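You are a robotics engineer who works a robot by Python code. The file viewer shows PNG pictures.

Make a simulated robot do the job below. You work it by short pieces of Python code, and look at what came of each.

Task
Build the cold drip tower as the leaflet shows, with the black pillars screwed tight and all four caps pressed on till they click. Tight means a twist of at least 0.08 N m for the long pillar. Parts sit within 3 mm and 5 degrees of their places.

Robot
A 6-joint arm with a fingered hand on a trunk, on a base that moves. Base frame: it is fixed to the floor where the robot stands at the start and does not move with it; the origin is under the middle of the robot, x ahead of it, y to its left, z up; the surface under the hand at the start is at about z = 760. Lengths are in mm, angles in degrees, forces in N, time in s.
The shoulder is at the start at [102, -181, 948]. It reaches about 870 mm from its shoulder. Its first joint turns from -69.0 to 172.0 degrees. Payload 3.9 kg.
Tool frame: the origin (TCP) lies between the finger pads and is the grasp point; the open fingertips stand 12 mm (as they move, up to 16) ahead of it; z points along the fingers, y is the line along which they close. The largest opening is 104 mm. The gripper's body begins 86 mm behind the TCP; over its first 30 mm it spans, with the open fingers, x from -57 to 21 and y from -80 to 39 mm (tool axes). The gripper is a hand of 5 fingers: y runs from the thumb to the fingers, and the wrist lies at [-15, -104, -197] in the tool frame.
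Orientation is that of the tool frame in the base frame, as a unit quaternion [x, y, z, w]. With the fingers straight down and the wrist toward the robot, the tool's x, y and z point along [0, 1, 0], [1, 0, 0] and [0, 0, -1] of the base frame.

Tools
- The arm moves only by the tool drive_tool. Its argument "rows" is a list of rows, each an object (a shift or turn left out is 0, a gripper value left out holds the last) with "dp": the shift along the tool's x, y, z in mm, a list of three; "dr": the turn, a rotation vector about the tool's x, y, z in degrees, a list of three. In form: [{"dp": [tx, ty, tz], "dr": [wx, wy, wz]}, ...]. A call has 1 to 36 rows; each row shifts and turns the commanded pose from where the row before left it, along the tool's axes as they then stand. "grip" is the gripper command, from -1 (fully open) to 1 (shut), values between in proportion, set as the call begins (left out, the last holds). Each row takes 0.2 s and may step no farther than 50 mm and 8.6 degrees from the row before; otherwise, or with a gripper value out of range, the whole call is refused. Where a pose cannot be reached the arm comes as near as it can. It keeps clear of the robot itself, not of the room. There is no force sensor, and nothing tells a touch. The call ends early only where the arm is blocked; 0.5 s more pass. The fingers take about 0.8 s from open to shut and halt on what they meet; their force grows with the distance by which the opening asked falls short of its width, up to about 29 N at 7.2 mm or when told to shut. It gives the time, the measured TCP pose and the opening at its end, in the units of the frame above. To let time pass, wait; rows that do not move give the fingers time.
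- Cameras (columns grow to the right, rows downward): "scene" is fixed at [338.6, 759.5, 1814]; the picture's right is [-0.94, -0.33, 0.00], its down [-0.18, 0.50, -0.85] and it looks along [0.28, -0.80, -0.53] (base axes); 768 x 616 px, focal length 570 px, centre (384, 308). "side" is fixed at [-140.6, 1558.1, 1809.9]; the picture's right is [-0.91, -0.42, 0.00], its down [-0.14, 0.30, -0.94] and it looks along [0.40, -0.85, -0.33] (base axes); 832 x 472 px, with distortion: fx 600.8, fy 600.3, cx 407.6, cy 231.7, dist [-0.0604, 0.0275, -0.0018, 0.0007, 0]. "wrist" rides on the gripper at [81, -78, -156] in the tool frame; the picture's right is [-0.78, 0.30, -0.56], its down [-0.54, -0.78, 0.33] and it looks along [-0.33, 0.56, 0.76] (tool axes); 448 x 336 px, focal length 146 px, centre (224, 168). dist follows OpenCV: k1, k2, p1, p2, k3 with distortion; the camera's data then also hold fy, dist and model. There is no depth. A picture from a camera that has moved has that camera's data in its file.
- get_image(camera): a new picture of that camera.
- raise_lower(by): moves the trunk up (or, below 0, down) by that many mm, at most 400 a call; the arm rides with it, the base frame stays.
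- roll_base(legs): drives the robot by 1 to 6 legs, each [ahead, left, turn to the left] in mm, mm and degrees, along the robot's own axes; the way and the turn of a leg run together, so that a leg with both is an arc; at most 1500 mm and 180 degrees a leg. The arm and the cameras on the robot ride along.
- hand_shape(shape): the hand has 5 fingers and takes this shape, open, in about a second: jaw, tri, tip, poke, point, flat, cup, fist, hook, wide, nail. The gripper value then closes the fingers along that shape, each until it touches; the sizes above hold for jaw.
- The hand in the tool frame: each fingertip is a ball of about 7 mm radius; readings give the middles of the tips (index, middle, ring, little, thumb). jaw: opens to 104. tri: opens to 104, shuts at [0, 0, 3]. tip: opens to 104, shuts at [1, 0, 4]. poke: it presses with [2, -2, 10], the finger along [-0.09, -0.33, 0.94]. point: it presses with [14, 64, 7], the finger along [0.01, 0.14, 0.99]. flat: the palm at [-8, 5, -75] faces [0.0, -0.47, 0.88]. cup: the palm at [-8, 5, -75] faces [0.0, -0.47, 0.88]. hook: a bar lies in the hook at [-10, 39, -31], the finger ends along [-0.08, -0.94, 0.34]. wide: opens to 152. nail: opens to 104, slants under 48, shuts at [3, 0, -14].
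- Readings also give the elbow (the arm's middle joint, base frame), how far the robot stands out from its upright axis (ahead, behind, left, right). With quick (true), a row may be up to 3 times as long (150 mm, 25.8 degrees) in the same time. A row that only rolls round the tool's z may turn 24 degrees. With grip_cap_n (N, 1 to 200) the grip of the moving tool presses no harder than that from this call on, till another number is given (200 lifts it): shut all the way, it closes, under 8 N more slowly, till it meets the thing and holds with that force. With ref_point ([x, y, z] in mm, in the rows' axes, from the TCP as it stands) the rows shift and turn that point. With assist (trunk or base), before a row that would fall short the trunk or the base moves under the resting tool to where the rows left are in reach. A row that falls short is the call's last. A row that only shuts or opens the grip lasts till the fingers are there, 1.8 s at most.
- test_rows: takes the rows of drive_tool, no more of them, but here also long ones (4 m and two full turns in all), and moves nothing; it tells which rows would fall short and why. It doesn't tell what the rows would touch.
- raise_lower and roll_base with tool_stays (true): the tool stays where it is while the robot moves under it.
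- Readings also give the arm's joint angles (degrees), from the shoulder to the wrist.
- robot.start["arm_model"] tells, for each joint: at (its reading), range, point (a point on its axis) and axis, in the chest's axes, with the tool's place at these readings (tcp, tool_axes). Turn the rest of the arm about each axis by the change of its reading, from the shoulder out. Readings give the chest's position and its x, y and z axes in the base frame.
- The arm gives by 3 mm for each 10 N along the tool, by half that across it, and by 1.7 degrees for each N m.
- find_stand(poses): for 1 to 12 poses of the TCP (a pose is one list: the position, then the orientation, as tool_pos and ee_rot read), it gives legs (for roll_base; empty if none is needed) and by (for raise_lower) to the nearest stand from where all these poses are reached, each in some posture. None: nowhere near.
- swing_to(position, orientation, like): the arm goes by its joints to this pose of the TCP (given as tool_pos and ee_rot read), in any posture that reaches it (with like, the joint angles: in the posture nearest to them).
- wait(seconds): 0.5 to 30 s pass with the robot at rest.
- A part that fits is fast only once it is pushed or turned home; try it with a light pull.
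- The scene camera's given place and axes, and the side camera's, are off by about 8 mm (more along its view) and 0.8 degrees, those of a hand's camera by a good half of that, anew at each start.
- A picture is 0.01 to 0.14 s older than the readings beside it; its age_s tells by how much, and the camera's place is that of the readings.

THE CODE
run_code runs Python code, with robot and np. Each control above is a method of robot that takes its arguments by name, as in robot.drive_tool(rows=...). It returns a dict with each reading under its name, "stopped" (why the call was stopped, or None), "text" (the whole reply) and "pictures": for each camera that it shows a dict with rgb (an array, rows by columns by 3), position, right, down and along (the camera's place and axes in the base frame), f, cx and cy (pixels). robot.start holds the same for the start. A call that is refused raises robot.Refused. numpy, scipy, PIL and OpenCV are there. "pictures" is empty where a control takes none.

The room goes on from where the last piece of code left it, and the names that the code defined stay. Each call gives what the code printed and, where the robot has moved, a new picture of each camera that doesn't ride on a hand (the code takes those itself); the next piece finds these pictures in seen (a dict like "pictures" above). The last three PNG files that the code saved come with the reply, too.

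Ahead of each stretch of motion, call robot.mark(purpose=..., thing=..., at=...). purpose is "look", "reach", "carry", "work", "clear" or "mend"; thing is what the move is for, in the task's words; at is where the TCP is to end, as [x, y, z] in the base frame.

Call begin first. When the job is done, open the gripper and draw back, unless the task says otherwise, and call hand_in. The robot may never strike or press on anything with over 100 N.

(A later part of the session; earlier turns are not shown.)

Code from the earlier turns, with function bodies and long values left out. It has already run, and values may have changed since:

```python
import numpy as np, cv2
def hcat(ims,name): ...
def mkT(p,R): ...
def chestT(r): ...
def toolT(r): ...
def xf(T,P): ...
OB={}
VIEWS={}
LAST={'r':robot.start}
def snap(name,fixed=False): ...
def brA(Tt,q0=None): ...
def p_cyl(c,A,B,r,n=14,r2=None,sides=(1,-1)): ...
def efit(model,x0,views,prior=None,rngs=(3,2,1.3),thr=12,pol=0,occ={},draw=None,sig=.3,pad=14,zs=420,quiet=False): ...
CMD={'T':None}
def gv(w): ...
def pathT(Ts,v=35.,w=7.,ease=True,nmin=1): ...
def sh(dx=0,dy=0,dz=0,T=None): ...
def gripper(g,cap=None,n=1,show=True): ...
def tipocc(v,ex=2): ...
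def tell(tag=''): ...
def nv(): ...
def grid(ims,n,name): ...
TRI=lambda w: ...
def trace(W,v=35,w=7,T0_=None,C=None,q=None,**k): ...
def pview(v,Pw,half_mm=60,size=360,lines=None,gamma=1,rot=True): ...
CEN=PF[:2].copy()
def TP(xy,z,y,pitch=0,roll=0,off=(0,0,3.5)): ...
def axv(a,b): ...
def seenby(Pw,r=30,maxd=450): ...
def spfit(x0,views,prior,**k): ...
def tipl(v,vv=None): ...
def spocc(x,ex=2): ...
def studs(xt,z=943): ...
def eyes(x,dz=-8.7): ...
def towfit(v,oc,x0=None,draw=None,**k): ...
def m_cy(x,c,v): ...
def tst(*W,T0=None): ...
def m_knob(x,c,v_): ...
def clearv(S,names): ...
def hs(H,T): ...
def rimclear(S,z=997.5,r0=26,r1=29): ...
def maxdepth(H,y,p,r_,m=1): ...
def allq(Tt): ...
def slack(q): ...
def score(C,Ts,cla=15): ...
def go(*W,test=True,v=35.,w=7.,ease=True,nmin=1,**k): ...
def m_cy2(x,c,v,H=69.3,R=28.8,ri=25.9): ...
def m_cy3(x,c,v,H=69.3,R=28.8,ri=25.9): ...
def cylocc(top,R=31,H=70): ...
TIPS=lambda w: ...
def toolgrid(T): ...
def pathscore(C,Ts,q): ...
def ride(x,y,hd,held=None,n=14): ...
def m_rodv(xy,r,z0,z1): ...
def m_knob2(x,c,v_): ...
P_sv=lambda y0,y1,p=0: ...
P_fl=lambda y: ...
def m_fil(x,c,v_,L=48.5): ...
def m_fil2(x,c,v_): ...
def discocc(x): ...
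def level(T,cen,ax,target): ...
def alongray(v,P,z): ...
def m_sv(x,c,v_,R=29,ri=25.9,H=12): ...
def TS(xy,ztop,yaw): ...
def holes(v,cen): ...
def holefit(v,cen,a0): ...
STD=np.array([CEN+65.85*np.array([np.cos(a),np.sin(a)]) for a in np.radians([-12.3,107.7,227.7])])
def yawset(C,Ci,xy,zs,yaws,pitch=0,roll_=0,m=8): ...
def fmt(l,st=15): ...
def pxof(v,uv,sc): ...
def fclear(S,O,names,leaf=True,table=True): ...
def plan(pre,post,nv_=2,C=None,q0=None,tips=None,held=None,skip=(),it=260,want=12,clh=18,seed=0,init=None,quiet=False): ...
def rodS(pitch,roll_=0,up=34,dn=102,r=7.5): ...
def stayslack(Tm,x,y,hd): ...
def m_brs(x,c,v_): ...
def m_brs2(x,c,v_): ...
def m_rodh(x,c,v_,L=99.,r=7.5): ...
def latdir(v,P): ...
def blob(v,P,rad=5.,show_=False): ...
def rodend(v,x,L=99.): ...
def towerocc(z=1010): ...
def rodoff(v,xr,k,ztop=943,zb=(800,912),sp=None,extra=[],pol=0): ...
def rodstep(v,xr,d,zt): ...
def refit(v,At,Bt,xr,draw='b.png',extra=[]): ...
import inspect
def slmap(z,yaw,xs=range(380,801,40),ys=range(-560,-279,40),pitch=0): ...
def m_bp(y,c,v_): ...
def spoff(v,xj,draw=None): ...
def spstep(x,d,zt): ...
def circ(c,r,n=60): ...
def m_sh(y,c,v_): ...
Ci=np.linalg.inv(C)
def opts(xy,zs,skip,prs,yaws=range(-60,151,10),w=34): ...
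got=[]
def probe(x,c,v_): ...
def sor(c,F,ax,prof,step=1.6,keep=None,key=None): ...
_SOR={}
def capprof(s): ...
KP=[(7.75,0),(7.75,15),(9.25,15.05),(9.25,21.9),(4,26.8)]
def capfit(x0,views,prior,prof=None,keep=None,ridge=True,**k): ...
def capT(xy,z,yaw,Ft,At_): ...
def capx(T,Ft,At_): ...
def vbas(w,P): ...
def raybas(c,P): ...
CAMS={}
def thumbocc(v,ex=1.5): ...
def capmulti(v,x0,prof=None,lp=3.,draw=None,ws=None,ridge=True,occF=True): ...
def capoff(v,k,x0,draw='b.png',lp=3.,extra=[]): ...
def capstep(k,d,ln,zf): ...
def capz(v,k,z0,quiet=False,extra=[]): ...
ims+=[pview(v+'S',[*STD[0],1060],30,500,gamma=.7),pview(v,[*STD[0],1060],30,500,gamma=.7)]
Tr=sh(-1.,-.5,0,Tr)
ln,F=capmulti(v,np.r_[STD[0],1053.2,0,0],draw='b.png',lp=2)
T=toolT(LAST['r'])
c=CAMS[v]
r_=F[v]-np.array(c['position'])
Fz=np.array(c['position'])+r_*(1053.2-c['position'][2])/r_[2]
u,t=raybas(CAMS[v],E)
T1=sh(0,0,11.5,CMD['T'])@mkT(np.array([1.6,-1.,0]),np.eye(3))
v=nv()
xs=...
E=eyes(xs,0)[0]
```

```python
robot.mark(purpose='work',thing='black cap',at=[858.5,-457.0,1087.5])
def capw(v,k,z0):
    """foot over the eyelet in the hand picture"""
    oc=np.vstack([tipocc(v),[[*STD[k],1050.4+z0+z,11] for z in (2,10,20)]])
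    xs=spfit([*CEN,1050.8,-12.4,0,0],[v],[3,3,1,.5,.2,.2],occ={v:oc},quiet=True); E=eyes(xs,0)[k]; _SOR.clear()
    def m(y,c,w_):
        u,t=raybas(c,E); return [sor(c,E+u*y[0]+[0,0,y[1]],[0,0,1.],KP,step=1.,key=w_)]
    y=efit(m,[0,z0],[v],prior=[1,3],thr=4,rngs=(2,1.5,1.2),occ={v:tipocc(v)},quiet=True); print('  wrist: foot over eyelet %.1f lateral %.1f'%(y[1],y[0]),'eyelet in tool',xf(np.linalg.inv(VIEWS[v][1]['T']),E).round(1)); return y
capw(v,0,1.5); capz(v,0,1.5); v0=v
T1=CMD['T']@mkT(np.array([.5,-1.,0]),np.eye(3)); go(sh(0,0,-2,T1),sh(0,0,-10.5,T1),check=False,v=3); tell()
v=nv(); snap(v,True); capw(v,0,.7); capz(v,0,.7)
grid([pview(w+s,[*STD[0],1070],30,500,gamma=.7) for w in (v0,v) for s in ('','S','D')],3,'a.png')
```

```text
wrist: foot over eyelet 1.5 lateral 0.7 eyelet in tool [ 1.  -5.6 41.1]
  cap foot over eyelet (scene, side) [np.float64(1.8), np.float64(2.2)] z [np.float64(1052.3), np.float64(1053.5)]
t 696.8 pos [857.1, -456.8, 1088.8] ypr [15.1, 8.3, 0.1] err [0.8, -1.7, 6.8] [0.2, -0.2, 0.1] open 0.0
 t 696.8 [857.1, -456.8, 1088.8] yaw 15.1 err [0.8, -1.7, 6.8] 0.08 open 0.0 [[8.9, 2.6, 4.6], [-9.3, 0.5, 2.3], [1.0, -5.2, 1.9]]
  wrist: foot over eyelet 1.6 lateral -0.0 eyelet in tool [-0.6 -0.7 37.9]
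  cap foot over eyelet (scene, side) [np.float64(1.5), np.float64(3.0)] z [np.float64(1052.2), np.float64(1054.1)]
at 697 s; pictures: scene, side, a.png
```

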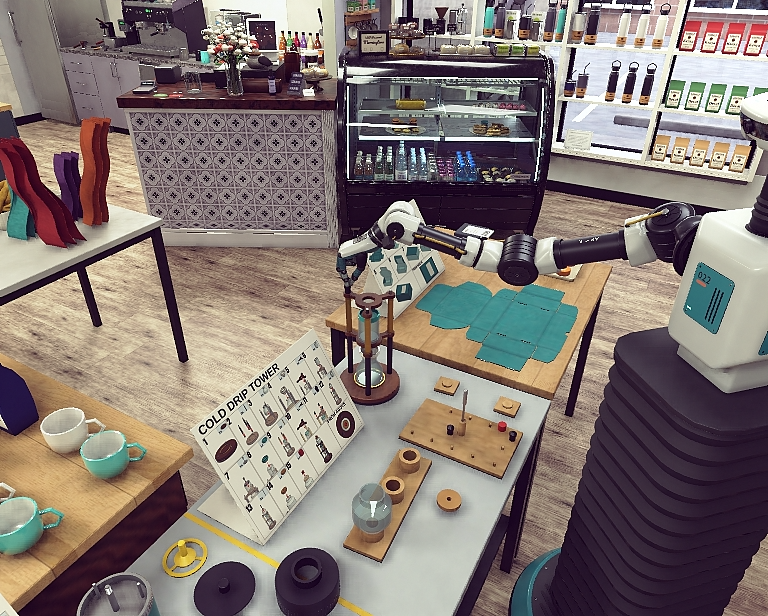

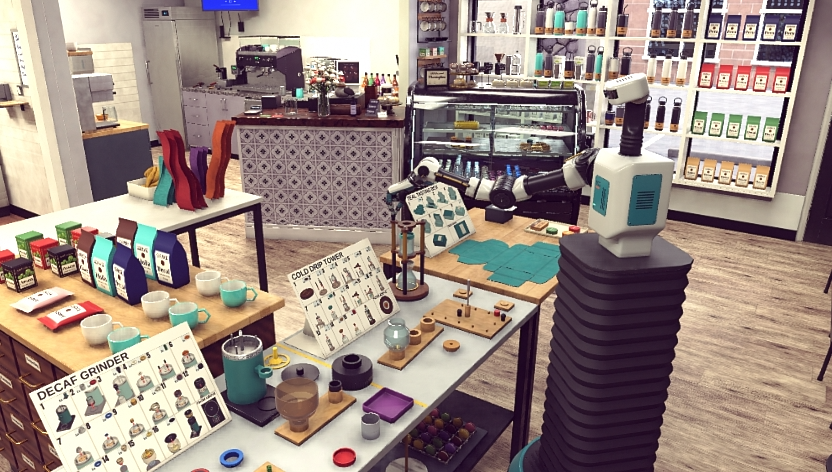

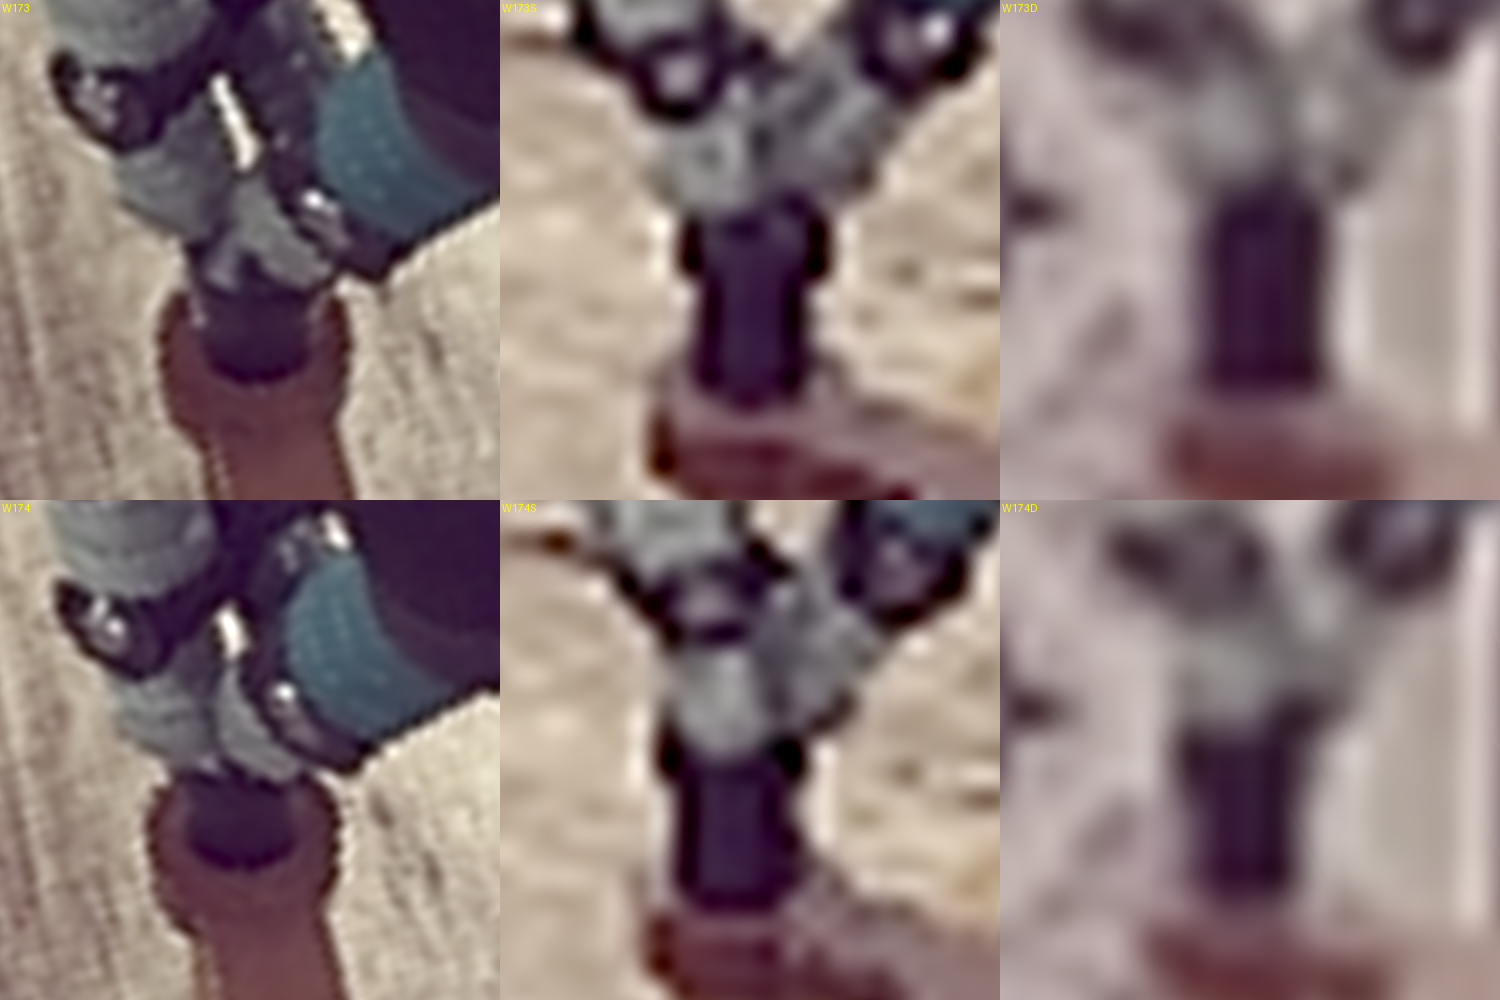

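```python
go(sh(0,0,9),check=False,v=9); tell('unload')
robot.mark(purpose='reach',thing='black cap',at=[858.5,-456,1073])
v1=nv(); snap(v1,True); capw(v1,0,1.5); capz(v1,0,1.5)
T1=CMD['T']@mkT(np.array([.3,.2,0]),np.eye(3))
go(T1,sh(0,0,-3,T1),sh(0,0,-20.5,T1),grip=gv(30),check=False,v=5); tell('down')
v=nv(); snap(v,True); capw(v,0,1.5); capz(v,0,1.5)
grid([pview(w+s,[*STD[0],1066],30,500,gamma=.7) for w in (v1,v) for s in ('','S','D')],3,'a.png')
```

```text
t 697.7 pos [855.5, -457.0, 1092.2] ypr [15.2, 7.9, 0.1] err [-0.8, -1.9, 1.2] [0.1, 0.2, 0.2] open 0.0
unload t 697.7 [855.5, -457.0, 1092.2] yaw 15.2 err [-0.8, -1.9, 1.2] 0.16 open 0.0 [[8.9, 2.6, 4.6], [-9.3, 0.5, 2.3], [0.6, -4.6, 3.5]]
  wrist: foot over eyelet 1.0 lateral 0.5 eyelet in tool [-1.8  0.2 40.7]
  cap foot over eyelet (scene, side) [np.float64(0.9), np.float64(1.7)] z [np.float64(1051.6), np.float64(1053.0)]
t 699.5 pos [856.8, -455.4, 1070.0] ypr [15.1, 7.8, 0.0] err [0.3, -0.6, -0.5] [-0.0, 0.2, 0.1] open 30.7
down t 699.5 [856.8, -455.4, 1070.0] yaw 15.1 err [0.3, -0.6, -0.5] 0.07 open 30.7 [[8.9, 20.9, 3.7], [-7.8, 22.1, 4.8], [-0.5, -22.9, 2.9]]
  wrist: foot over eyelet 0.1 lateral -0.2 eyelet in tool [-2.5 -0.4 17.7]
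  cap foot over eyelet (scene, side) [np.float64(0.8), np.float64(-0.0)] z [np.float64(1051.3), np.float64(1051.8)]
at 700 s; pictures: scene, side, a.png
```

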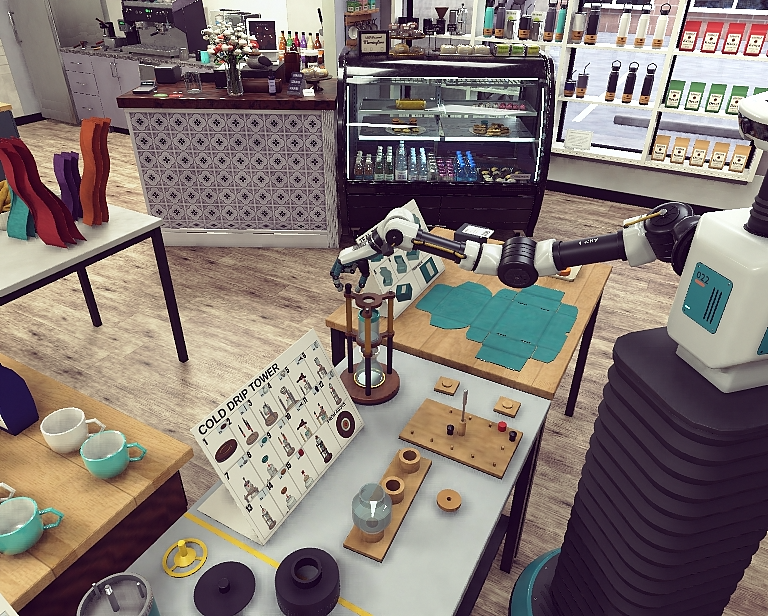

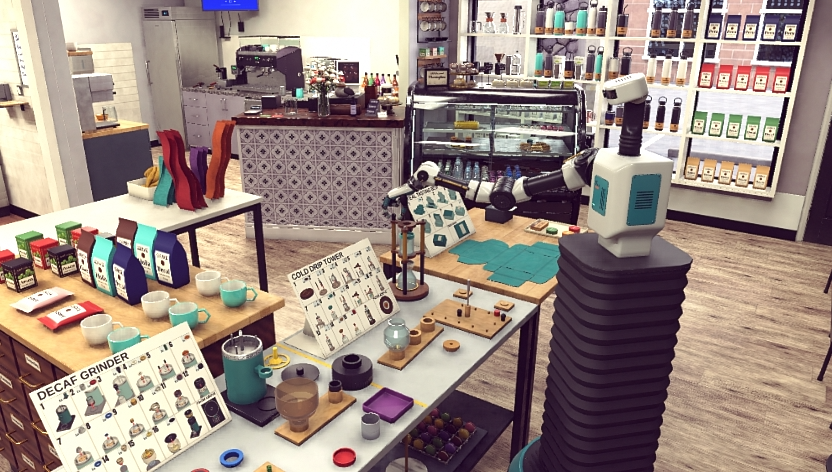

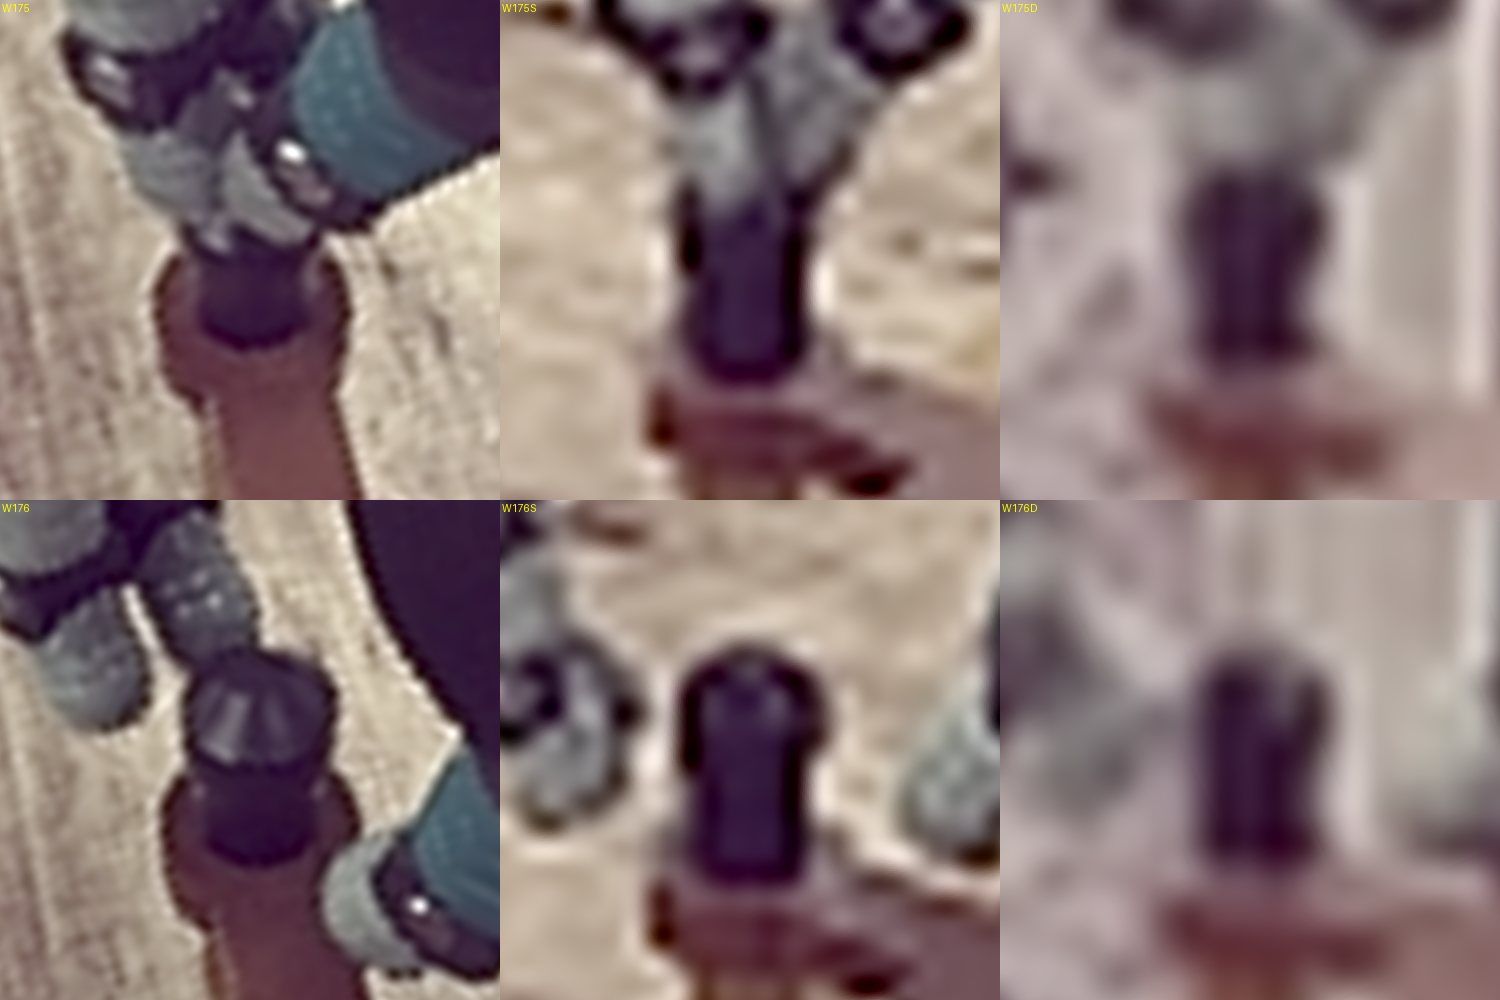

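```python
v0=v
go(CMD['T']@mkT(np.array([-2.2,1.8,0]),np.eye(3)),grip=gv(22),check=False,test=False); gripper(1,8,show=False); tell('pinch')
v1=nv(); snap(v1,True)
robot.mark(purpose='work',thing='black cap',at=(CMD['T'][:3,3]+[0,0,4.5]).round(1).tolist())
go(sh(0,0,4.5),check=False,v=3); tell('pull')
v=nv(); snap(v,True); capw(v,0,1.); capz(v,0,1.)
for w in (v1,v): xs=spfit([*CEN,1050.8,-12.4,0,0],[w+'S',w+'D'],[3,3,2,.5,2,2],occ={w+s:np.vstack([tipocc(w),[[*STD[0],1053+z,11] for z in (2,10,20)]]) for s in 'SD'},quiet=True); print(w,eyes(xs,0)[:,2].round(1))
grid([pview(w+s,[*STD[0],1060],32,500,gamma=.7) for w in (v1,v) for s in ('','S','D')],3,'a.png')
grid([pview(w+s,[*STD[0],930],25,500,gamma=.7) for w in (v1,v) for s in ('S','D')],2,'b.png')
```

```text
t 700.2 pos [858.8, -459.1, 1070.2] ypr [15.1, 7.8, 0.0] err [0.1, -2.7, -0.6] [-0.0, 0.2, 0.1] open 24.0
pinch t 701.0 [859.1, -458.5, 1069.2] yaw 15.2 err [0.4, -2.1, -1.6] 0.16 open 19.6 [[8.2, 14.4, 2.7], [-9.2, 12.4, 1.3], [0.7, -12.8, 0.9]]
t 702.5 pos [860.7, -457.8, 1074.7] ypr [15.2, 7.8, 0.0] err [2.0, -1.4, -0.6] [-0.0, 0.2, 0.2] open 16.2
pull t 702.5 [860.7, -457.8, 1074.7] yaw 15.2 err [2.0, -1.4, -0.6] 0.16 open 16.2 [[9.0, 14.8, 2.6], [-9.1, 13.2, 2.7], [1.5, -12.7, 2.3]]
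  wrist: foot over eyelet 1.2 lateral -0.6 eyelet in tool [ 2.7 -2.1 18.7]
  cap foot over eyelet (scene, side) [np.float64(0.9), np.float64(0.9)] z [np.float64(1055.5), np.float64(1054.8)]
W177 [1050.8 1049.9 1051.8]
W178 [1054.8 1053.  1055.2]
at 703 s; pictures: scene, side, a.png, b.png
```

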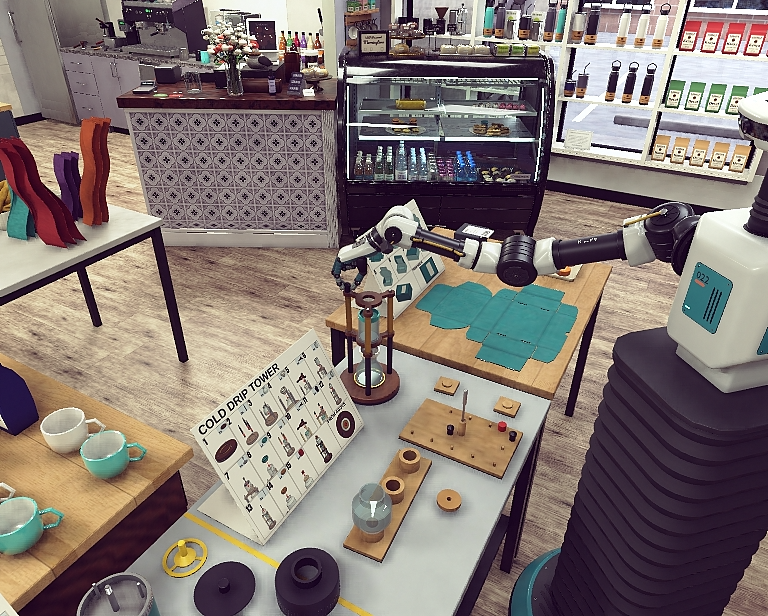

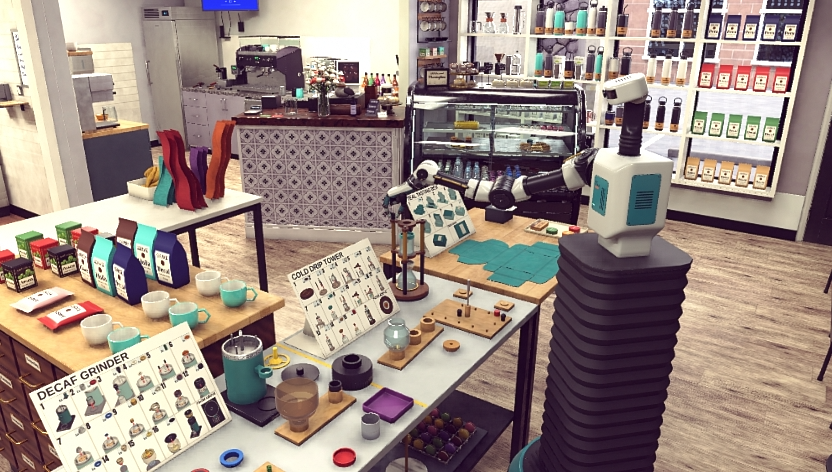

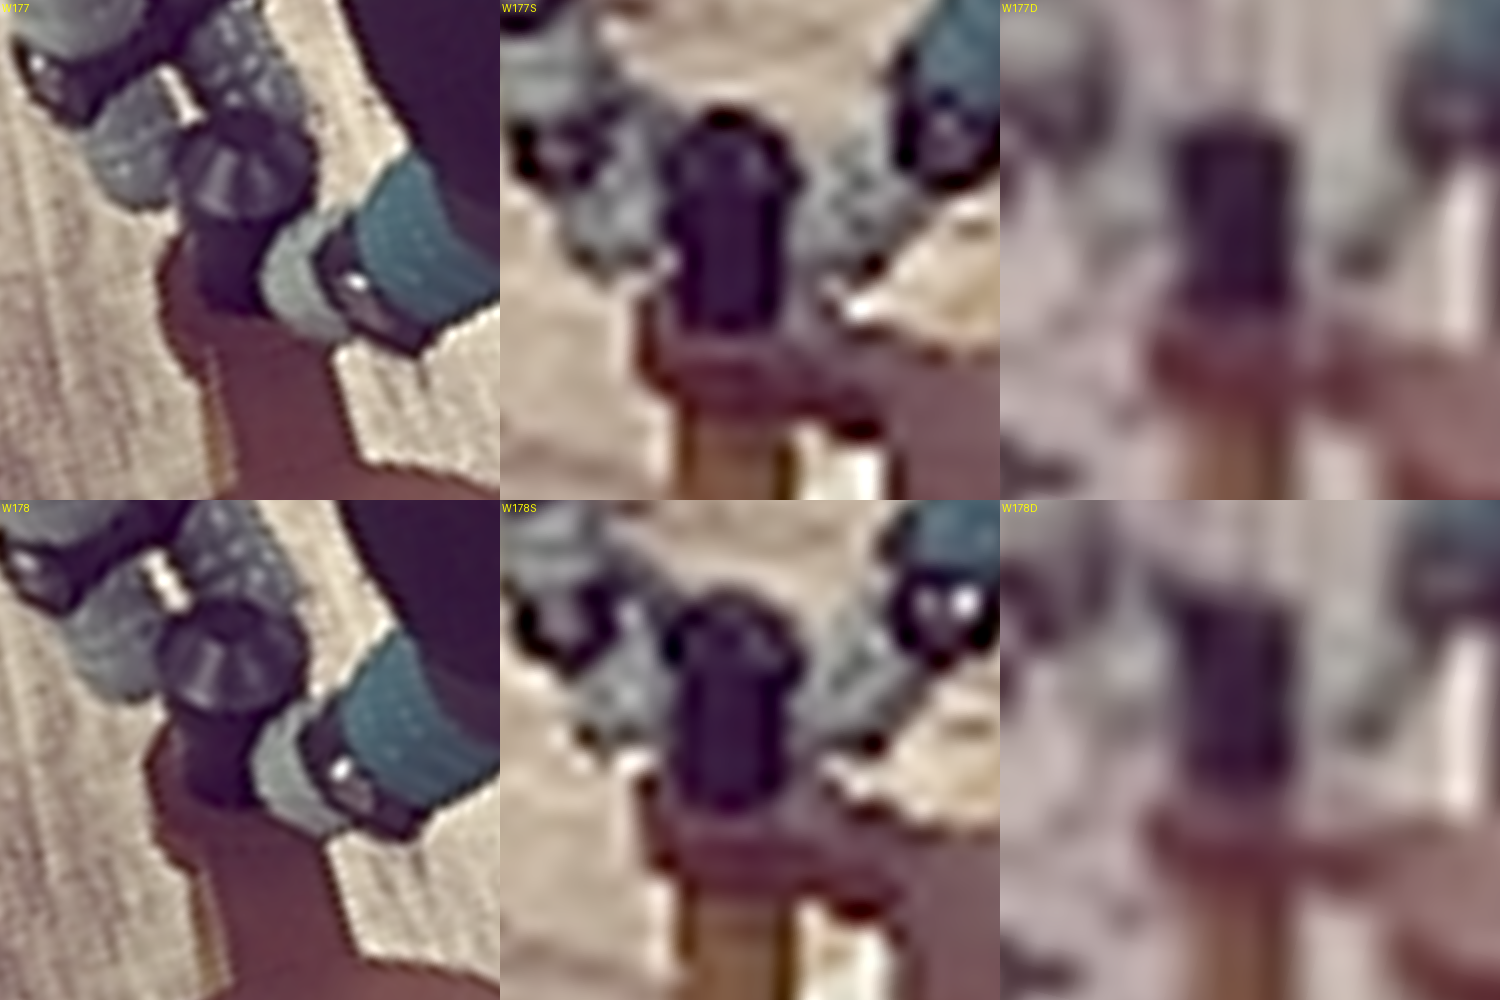

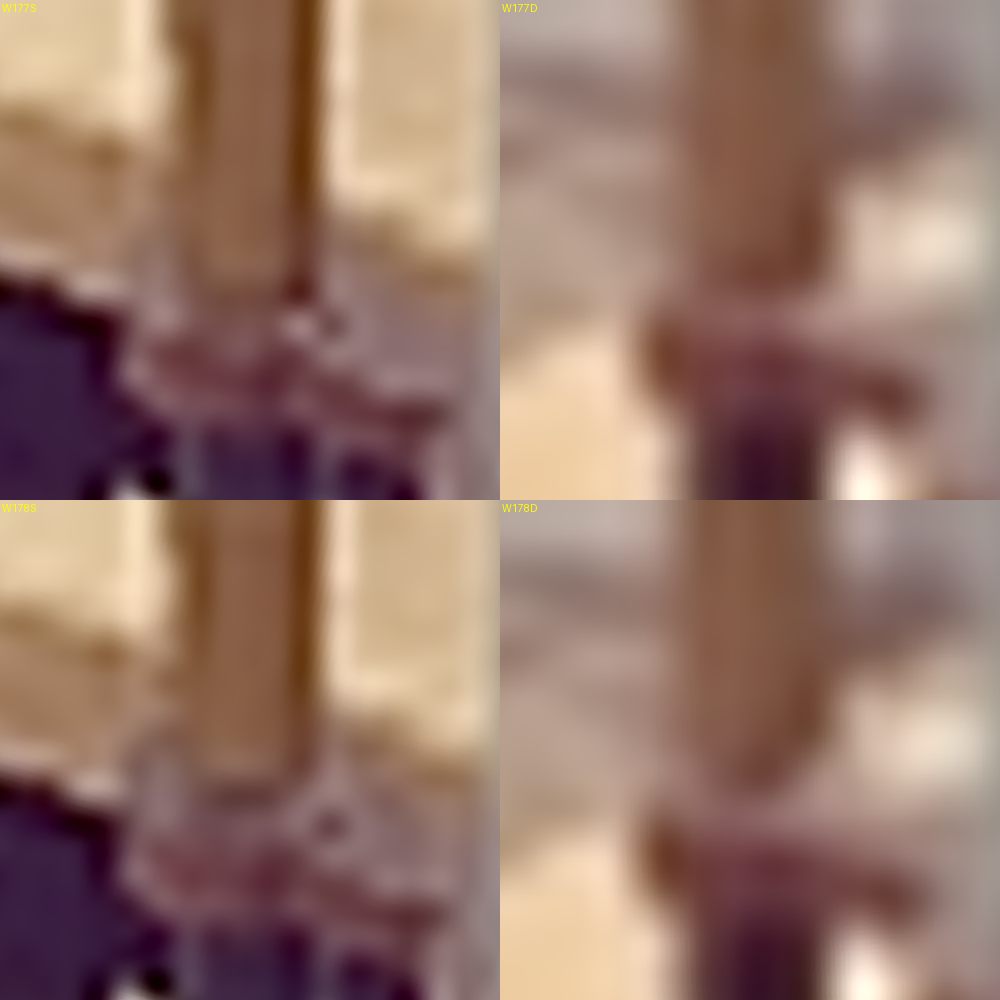

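```python
go(sh(-.8,0,-5.5),check=False,v=3); tell('back')
v=nv(); snap(v,True)
xs=spfit([*CEN,1050.8,-12.4,0,0],[v+'S',v+'D'],[3,3,2,.5,2,2],occ={v+s:np.vstack([tipocc(v),[[*STD[0],1053+z,11] for z in (2,10,20)]]) for s in 'SD'}); print(eyes(xs,0).round(1))
OB['capC']=[*STD[0],9.5,1078.]
# the needle's place, for the pick beside it
print(seenby([496.6,-328,880],20,330))
def m_ndl(y,c,v_):
    f=np.array([y[0],y[1],814.]); ax=axv(y[2],y[3]); return [p_cyl(c,f+ax*6,f+ax*55,y[4],14),p_cyl(c,f+ax*70,f+ax*98,y[5],10)]
grid([pview(w,[496.6,-328,860],75,500) for w in ('W163','W164','W137','W145','W103',v+'S')],3,'a.png')
```

```text
t 703.8 pos [859.1, -457.9, 1071.4] ypr [15.1, 8.0, 0.2] err [1.2, -1.5, 1.6] [0.2, 0.1, 0.1] open 16.3
back t 703.8 [859.1, -457.9, 1071.4] yaw 15.1 err [1.2, -1.5, 1.6] 0.08 open 16.3 [[8.7, 13.8, 3.5], [-9.1, 13.2, 2.7], [1.5, -12.7, 2.3]]
[795.91, -442.38, 1050.53, -11.23, 0.01, 0.42] sd [0.49, 1.1, 0.64, 0.37, 0.34, 0.31] {'W179S': (148, 0.16), 'W179D': (134, 0.18)}
[[ 860.5 -455.2 1050.6]
 [ 774.7 -380.1 1050.1]
 [ 752.5 -491.9 1050.9]]
[('W3', 288, 79, 76, ''), ('W4', 223, 77, 73, ''), ('W33', 246, 63, 150, ''), ('W48', 259, 58, -169, ''), ('W118', 329, 67, -153, ''), ('W119', 228, 68, 35, ''), ('W120', 146, 55, 36, ''), ('W121', 127, 49, 37, ''), ('W122', 148, 55, 37, ''), ('W136', 199, 64, 144, ''), ('W137', 144, 55, 143, ''), ('W144', 258, 54, 166, ''), ('W145', 205, 43, 165, ''), ('W146', 207, 44, 164, ''), ('W150', 274, 46, -161, ''), ('W151', 237, 36, -161, ''), ('W152', 237, 37, -161, ''), ('W156', 290, 15, -132, ''), ('W157', 282, 10, -132, ''), ('W158', 282, 10, -132, ''), ('W163', 125, 50, -104, ''), ('W164', 98, 38, -102, ''), ('W165', 99, 38, -102, ''), ('W166', 130, 34, -112, '')]
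at 704 s; pictures: scene, side, a.png
```

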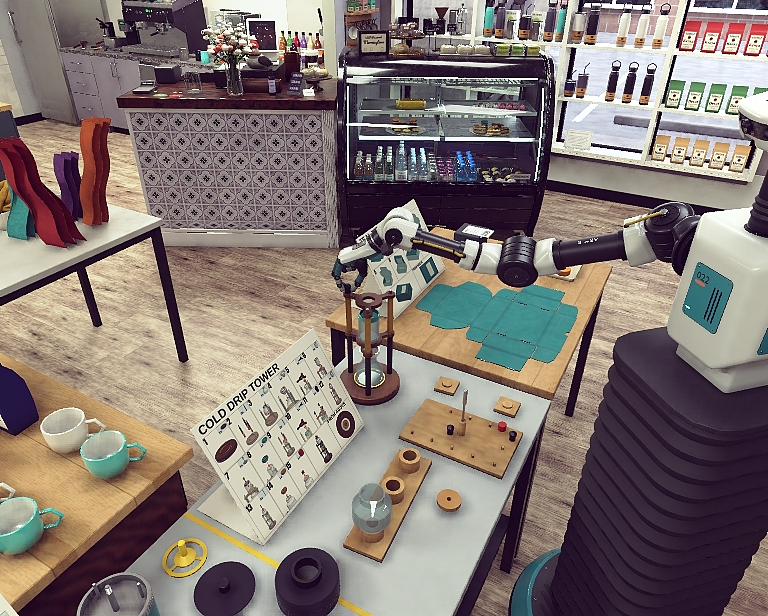

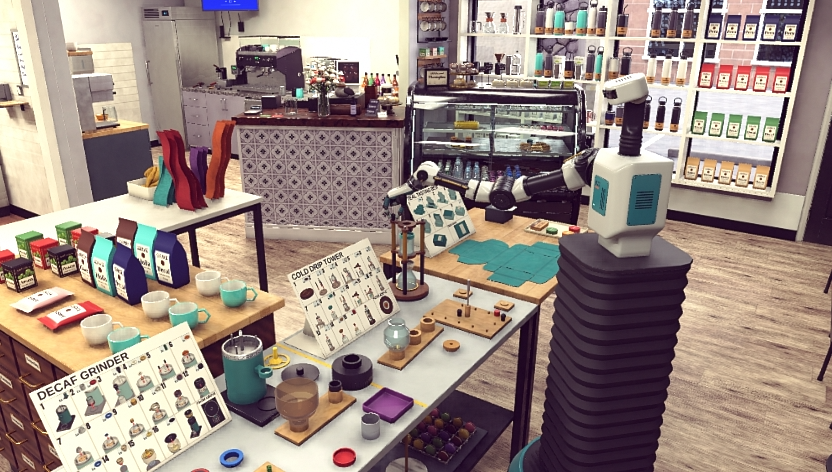

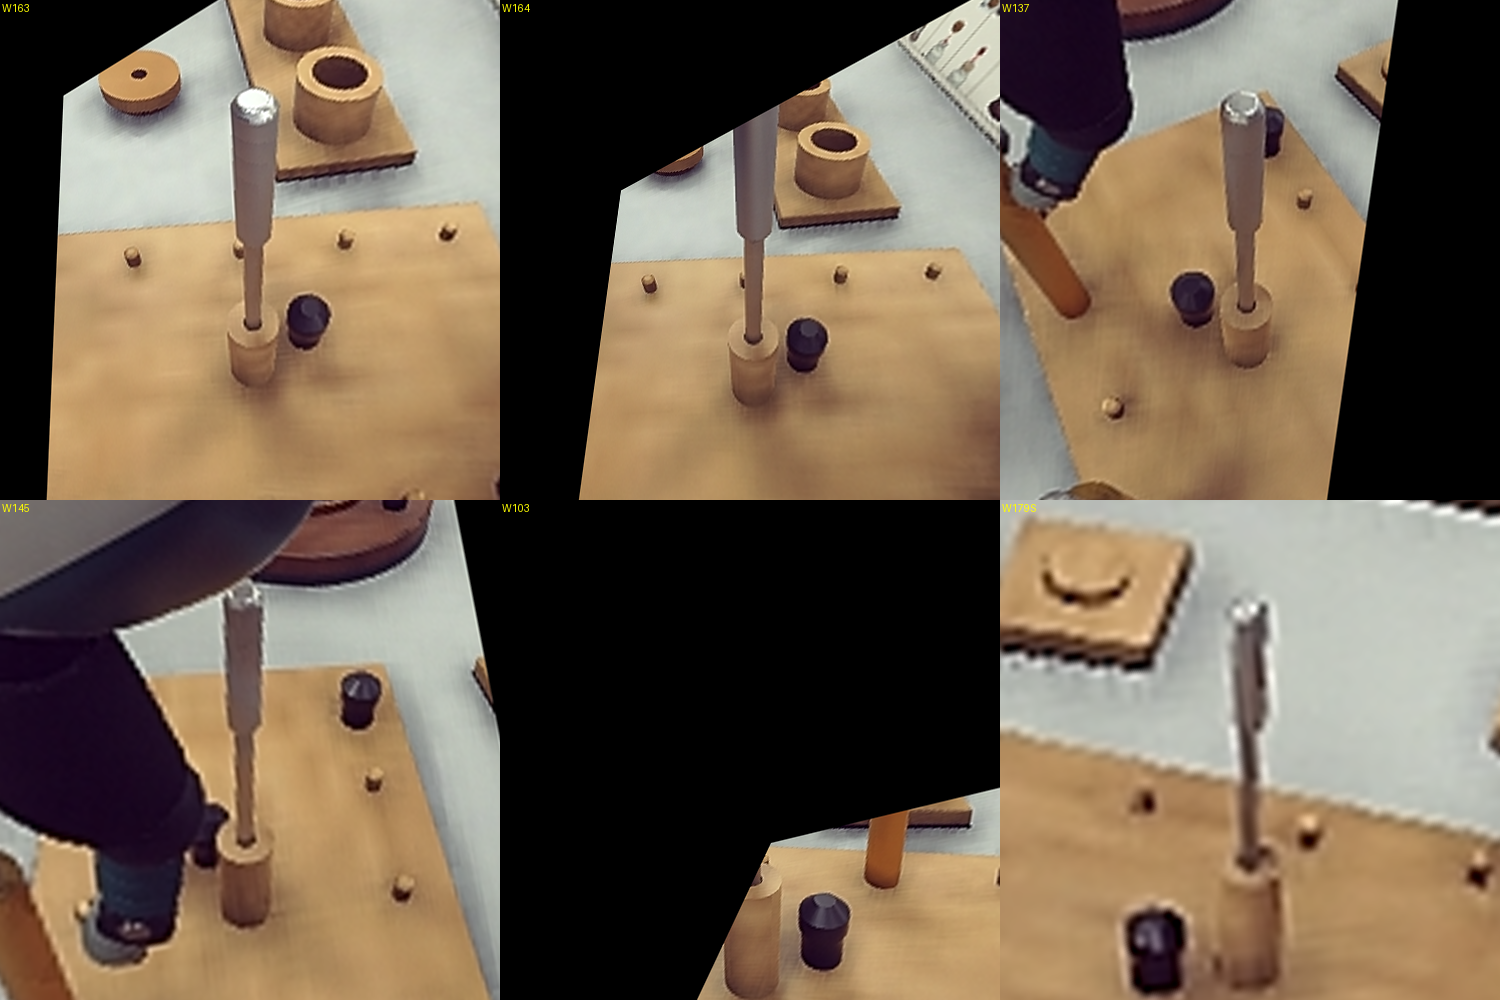

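```python
def tipl2(w,dz=0):
    b=w if VIEWS[w][0]=='W' else w[:-1]; p=VIEWS[b][1]; L=[]
    got.clear(); 
    try: efit(probe,[583.6,-405.9],[w],prior=[2,2],quiet=True)
    except Exception as e: pass
    c=got[0]
    for i in (0,1,4):
        P=xf(p['T'],p['tips'][i])+[0,0,dz]; u,t=raybas(c,P); L.append(np.array([P+7*(u*np.cos(a)+t*np.sin(a)) for a in np.linspace(0,2*np.pi,40)]))
    return L
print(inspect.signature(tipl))
ims=[]
for b in ('W163','W164','W176'):
    P=xf(VIEWS[b][1]['T'],[0,0,6])
    for s in ('','S','D'): ims.append(pview(b+s,P,40,500,lines=tipl2(b+s),gamma=.7))
grid(ims,3,'a.png')
```

```text
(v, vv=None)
at 704 s; pictures: a.png
```

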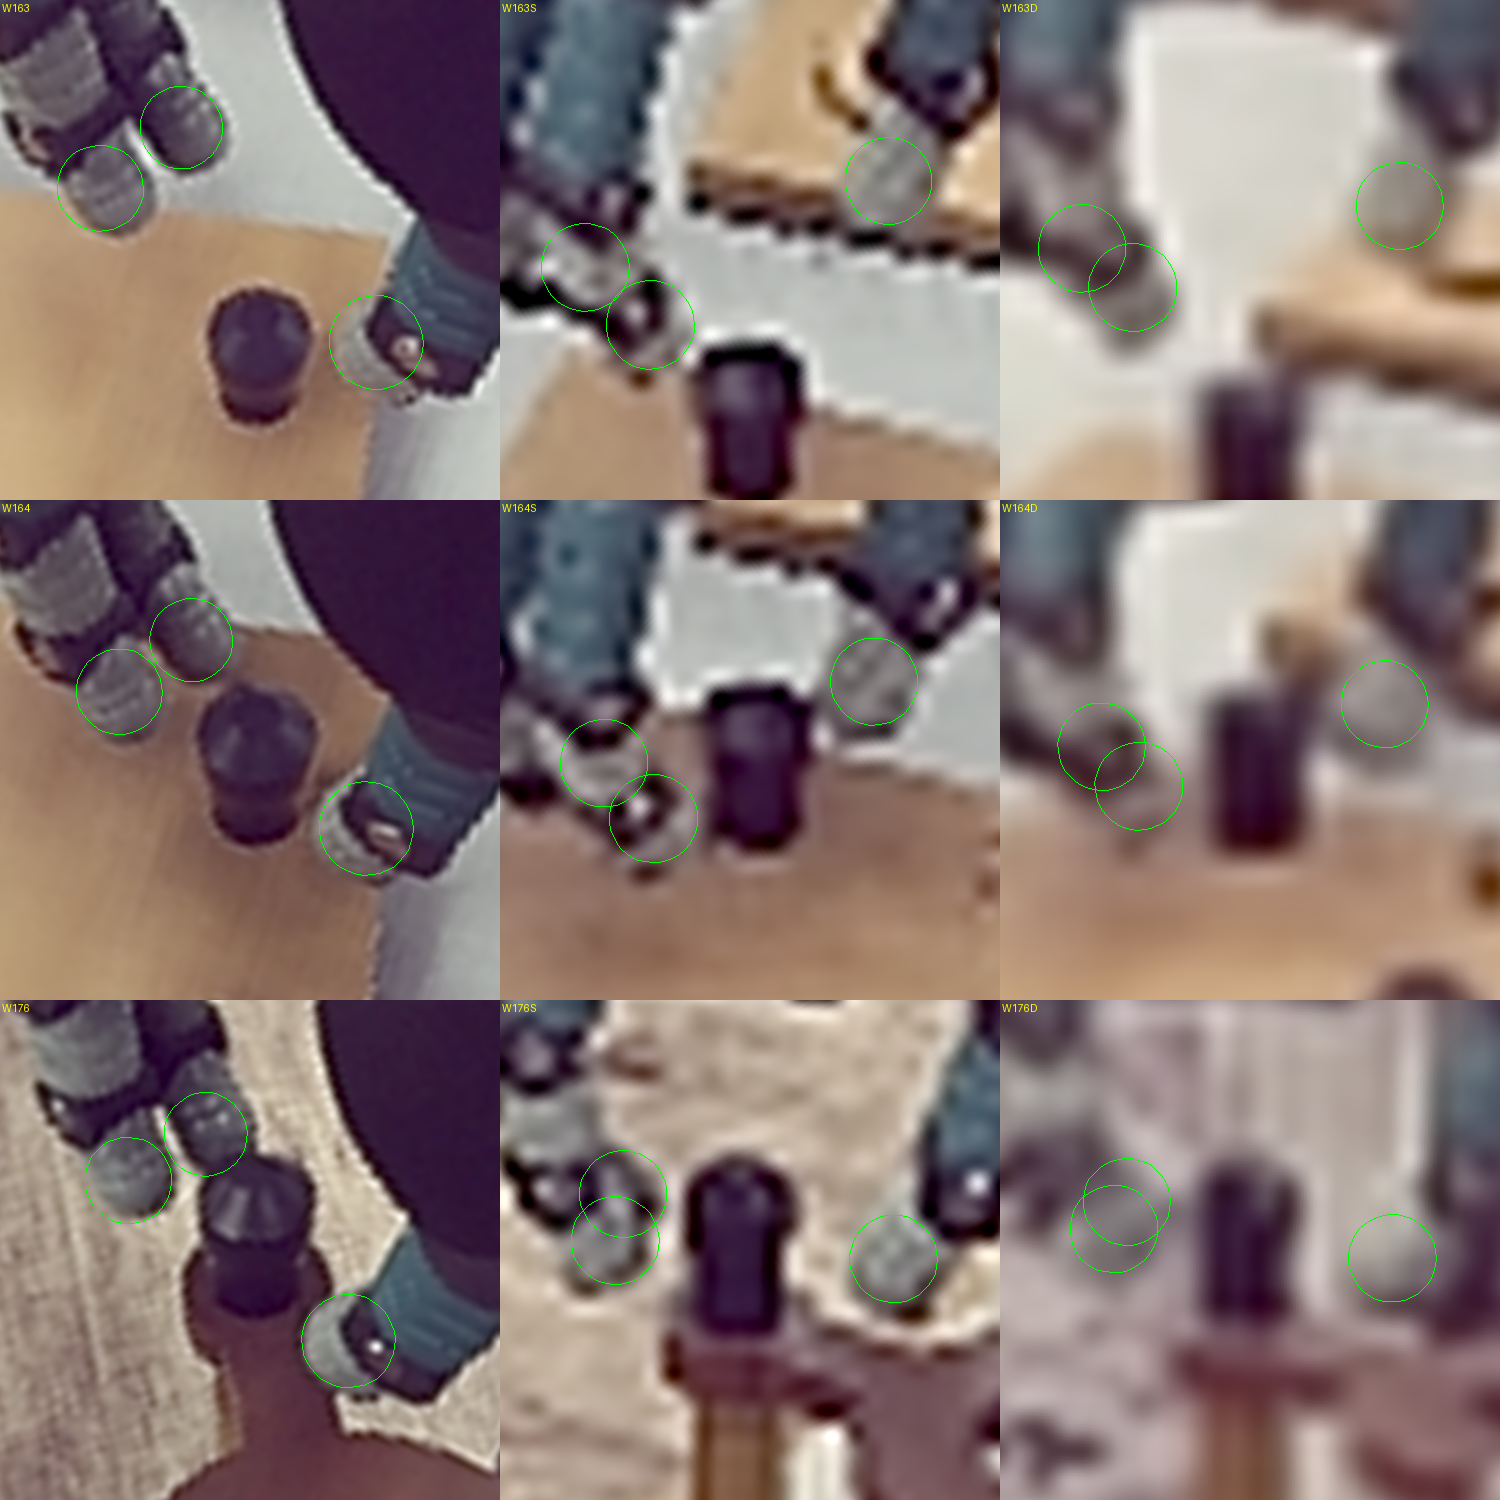

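```python
C=chestT(LAST['r']); Ci=np.linalg.inv(C)
Tup=sh(0,0,36); Th=TP((370.3,-352.3),821,62,off=(0,.8,3.5))
best=None
for init in ([(740,-445,1110,25),(620,-430,950,45),(480,-405,850,60)],[(740,-420,1110,30),(600,-370,1000,55),(460,-370,900,70)]):
    W=plan([Tup],[Th],nv_=3,tips=TRI(34),init=init,want=11,it=350,clh=22)
    Ts=pathT(W,15,4,False); print([round(slack(brA(Ci@T))) for T in Ts]); trace(W,tips=TRI(34),skip=('capC','e2C','bC','bCs','arm2C'))
    if best is None: best=W
```

```text
plan [[792, -450, 1108, 18], [612, -420, 980, 43], [487, -419, 888, 64]] [np.float64(22.3), np.float64(11.9), (19.7, 'k3'), np.int64(16)]
[33, 39, 38, 36, 35, 33, 31, 29, 27, 25, 24, 22, 21, 20, 19, 18, 17, 16, 16, 15, 13, 12, 12, 12, 12, 12, 13, 14, 15, 17, 18, 19, 19, 19, 18, 17, 17, 16, 16, 16, 16]
sim: n 20 ik True margin 22 elbow 46 arm 155 bBs hand 20 k3  qend [-32.0, 19.0, 0.0, 122.0, 29.0, -54.0, -21.0]
   [(37, 46, -60), (42, 69, -71), (51, 90, -71), (58, 101, -61), (62, 107, -50), (67, 111, -38), (67, 114, -32), (61, 116, -32), (44, 120, -42), (23, 122, -52)]
plan [[817, -453, 1110, 7], [598, -412, 993, 32], [455, -409, 877, 58]] [np.float64(22.2), np.float64(12.1), (19.7, 'k3'), np.int64(16)]
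[33, 40, 41, 40, 38, 37, 36, 34, 33, 31, 29, 28, 26, 25, 23, 21, 20, 18, 17, 15, 13, 12, 12, 12, 13, 15, 17, 18, 18, 18, 18, 17, 17, 17, 16, 16, 16, 16, 16, 16]
sim: n 20 ik True margin 22 elbow 46 arm 155 bBs hand 20 k3  qend [-32.0, 19.0, 0.0, 122.0, 29.0, -54.0, -21.0]
   [(37, 46, -60), (38, 67, -72), (44, 89, -77), (52, 103, -70), (59, 112, -59), (66, 117, -44), (65, 119, -35), (56, 120, -35), (43, 121, -41), (22, 122, -52)]
at 704 s; pictures: none, as the robot has not moved
```

```python
robot.mark(purpose='clear',thing='black cap',at=Tup[:3,3].round(1).tolist())
gripper(gv(34),show=False); tell('open')
W=best; W=[sh(0,0,38)]+W[1:]
robot.mark(purpose='reach',thing='black cap',at=[370,-353,793.5])
go(*W,skip=('capC','e2C','bC','bCs','arm2C'),v=38); tell('hover')
v=nv(); snap(v,True)
x=capfit([370,-352,768.5,0,0],[v],[4,4,.5,.1,.1],rngs=(4,2.5,1.5,1.2),occ={v:tipocc(v)},draw='b.png')
xS=capfit([369,-352,768.,0,0],[v+'S',v+'D'],[3,3,2,.1,.1],rngs=(2,1.5,1.2))
xs=spfit([*CEN,1050.8,-12.4,0,0],[v+'S',v+'D'],[3,3,2,1.5,2,2],occ={v+s:np.array([[*STD[0],1053+z,11] for z in (2,10,20)]) for s in 'SD'}); print(eyes(xs,0).round(1))
P=xf(VIEWS[v][1]['T'],[0,0,18]); hcat([pview(v+s,P,45,500,lines=tipl2(v+s),gamma=.7) for s in ('','S','D')],'a.png')
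```

```text
open t 705.3 [858.4, -457.1, 1069.4] yaw 15.2 err [0.5, -0.7, -0.4] 0.24 open 34.2 [[8.9, 22.7, 3.4], [-9.8, 24.2, 4.4], [0.2, -26.0, 3.3]]
sim: n 19 ik True margin 22 elbow 47 arm 156 bBs hand 20 sp2  qend [-32.0, 19.0, 0.0, 122.0, 29.0, -54.0, -21.0]
t 710.4 pos [371.0, -353.9, 823.5] ypr [62.0, 0.2, 0.2] err [1.1, -0.9, -1.0] [0.3, 0.1, -0.0] open 34.0
hover t 710.4 [371.0, -353.9, 823.5] yaw 62.0 err [1.1, -0.9, -1.0] -0.02 open 34.0 [[8.9, 22.7, 3.4], [-9.8, 24.2, 4.4], [0.2, -26.0, 3.3]]
[369.16, -351.27, 768.51, 0.0, 0.0] sd [0.4, 0.18, 0.68, 0.15, 0.15] {'W180': (61, 0.07)}
[368.69, -353.7, 767.27, -0.01, 0.0] sd [0.21, 1.08, 0.89, 0.15, 0.15] {'W180S': (76, 0.08), 'W180D': (76, 0.2)}
[795.35, -443.1, 1050.44, -11.89, -0.26, 0.06] sd [0.48, 1.07, 0.62, 0.3, 0.35, 0.27] {'W180S': (149, 0.13), 'W180D': (129, 0.17)}
[[ 859.7 -456.7 1050.7]
 [ 774.9 -380.6 1050.3]
 [ 751.4 -492.1 1050.3]]
at 710 s; pictures: scene, side, b.png, a.png
```

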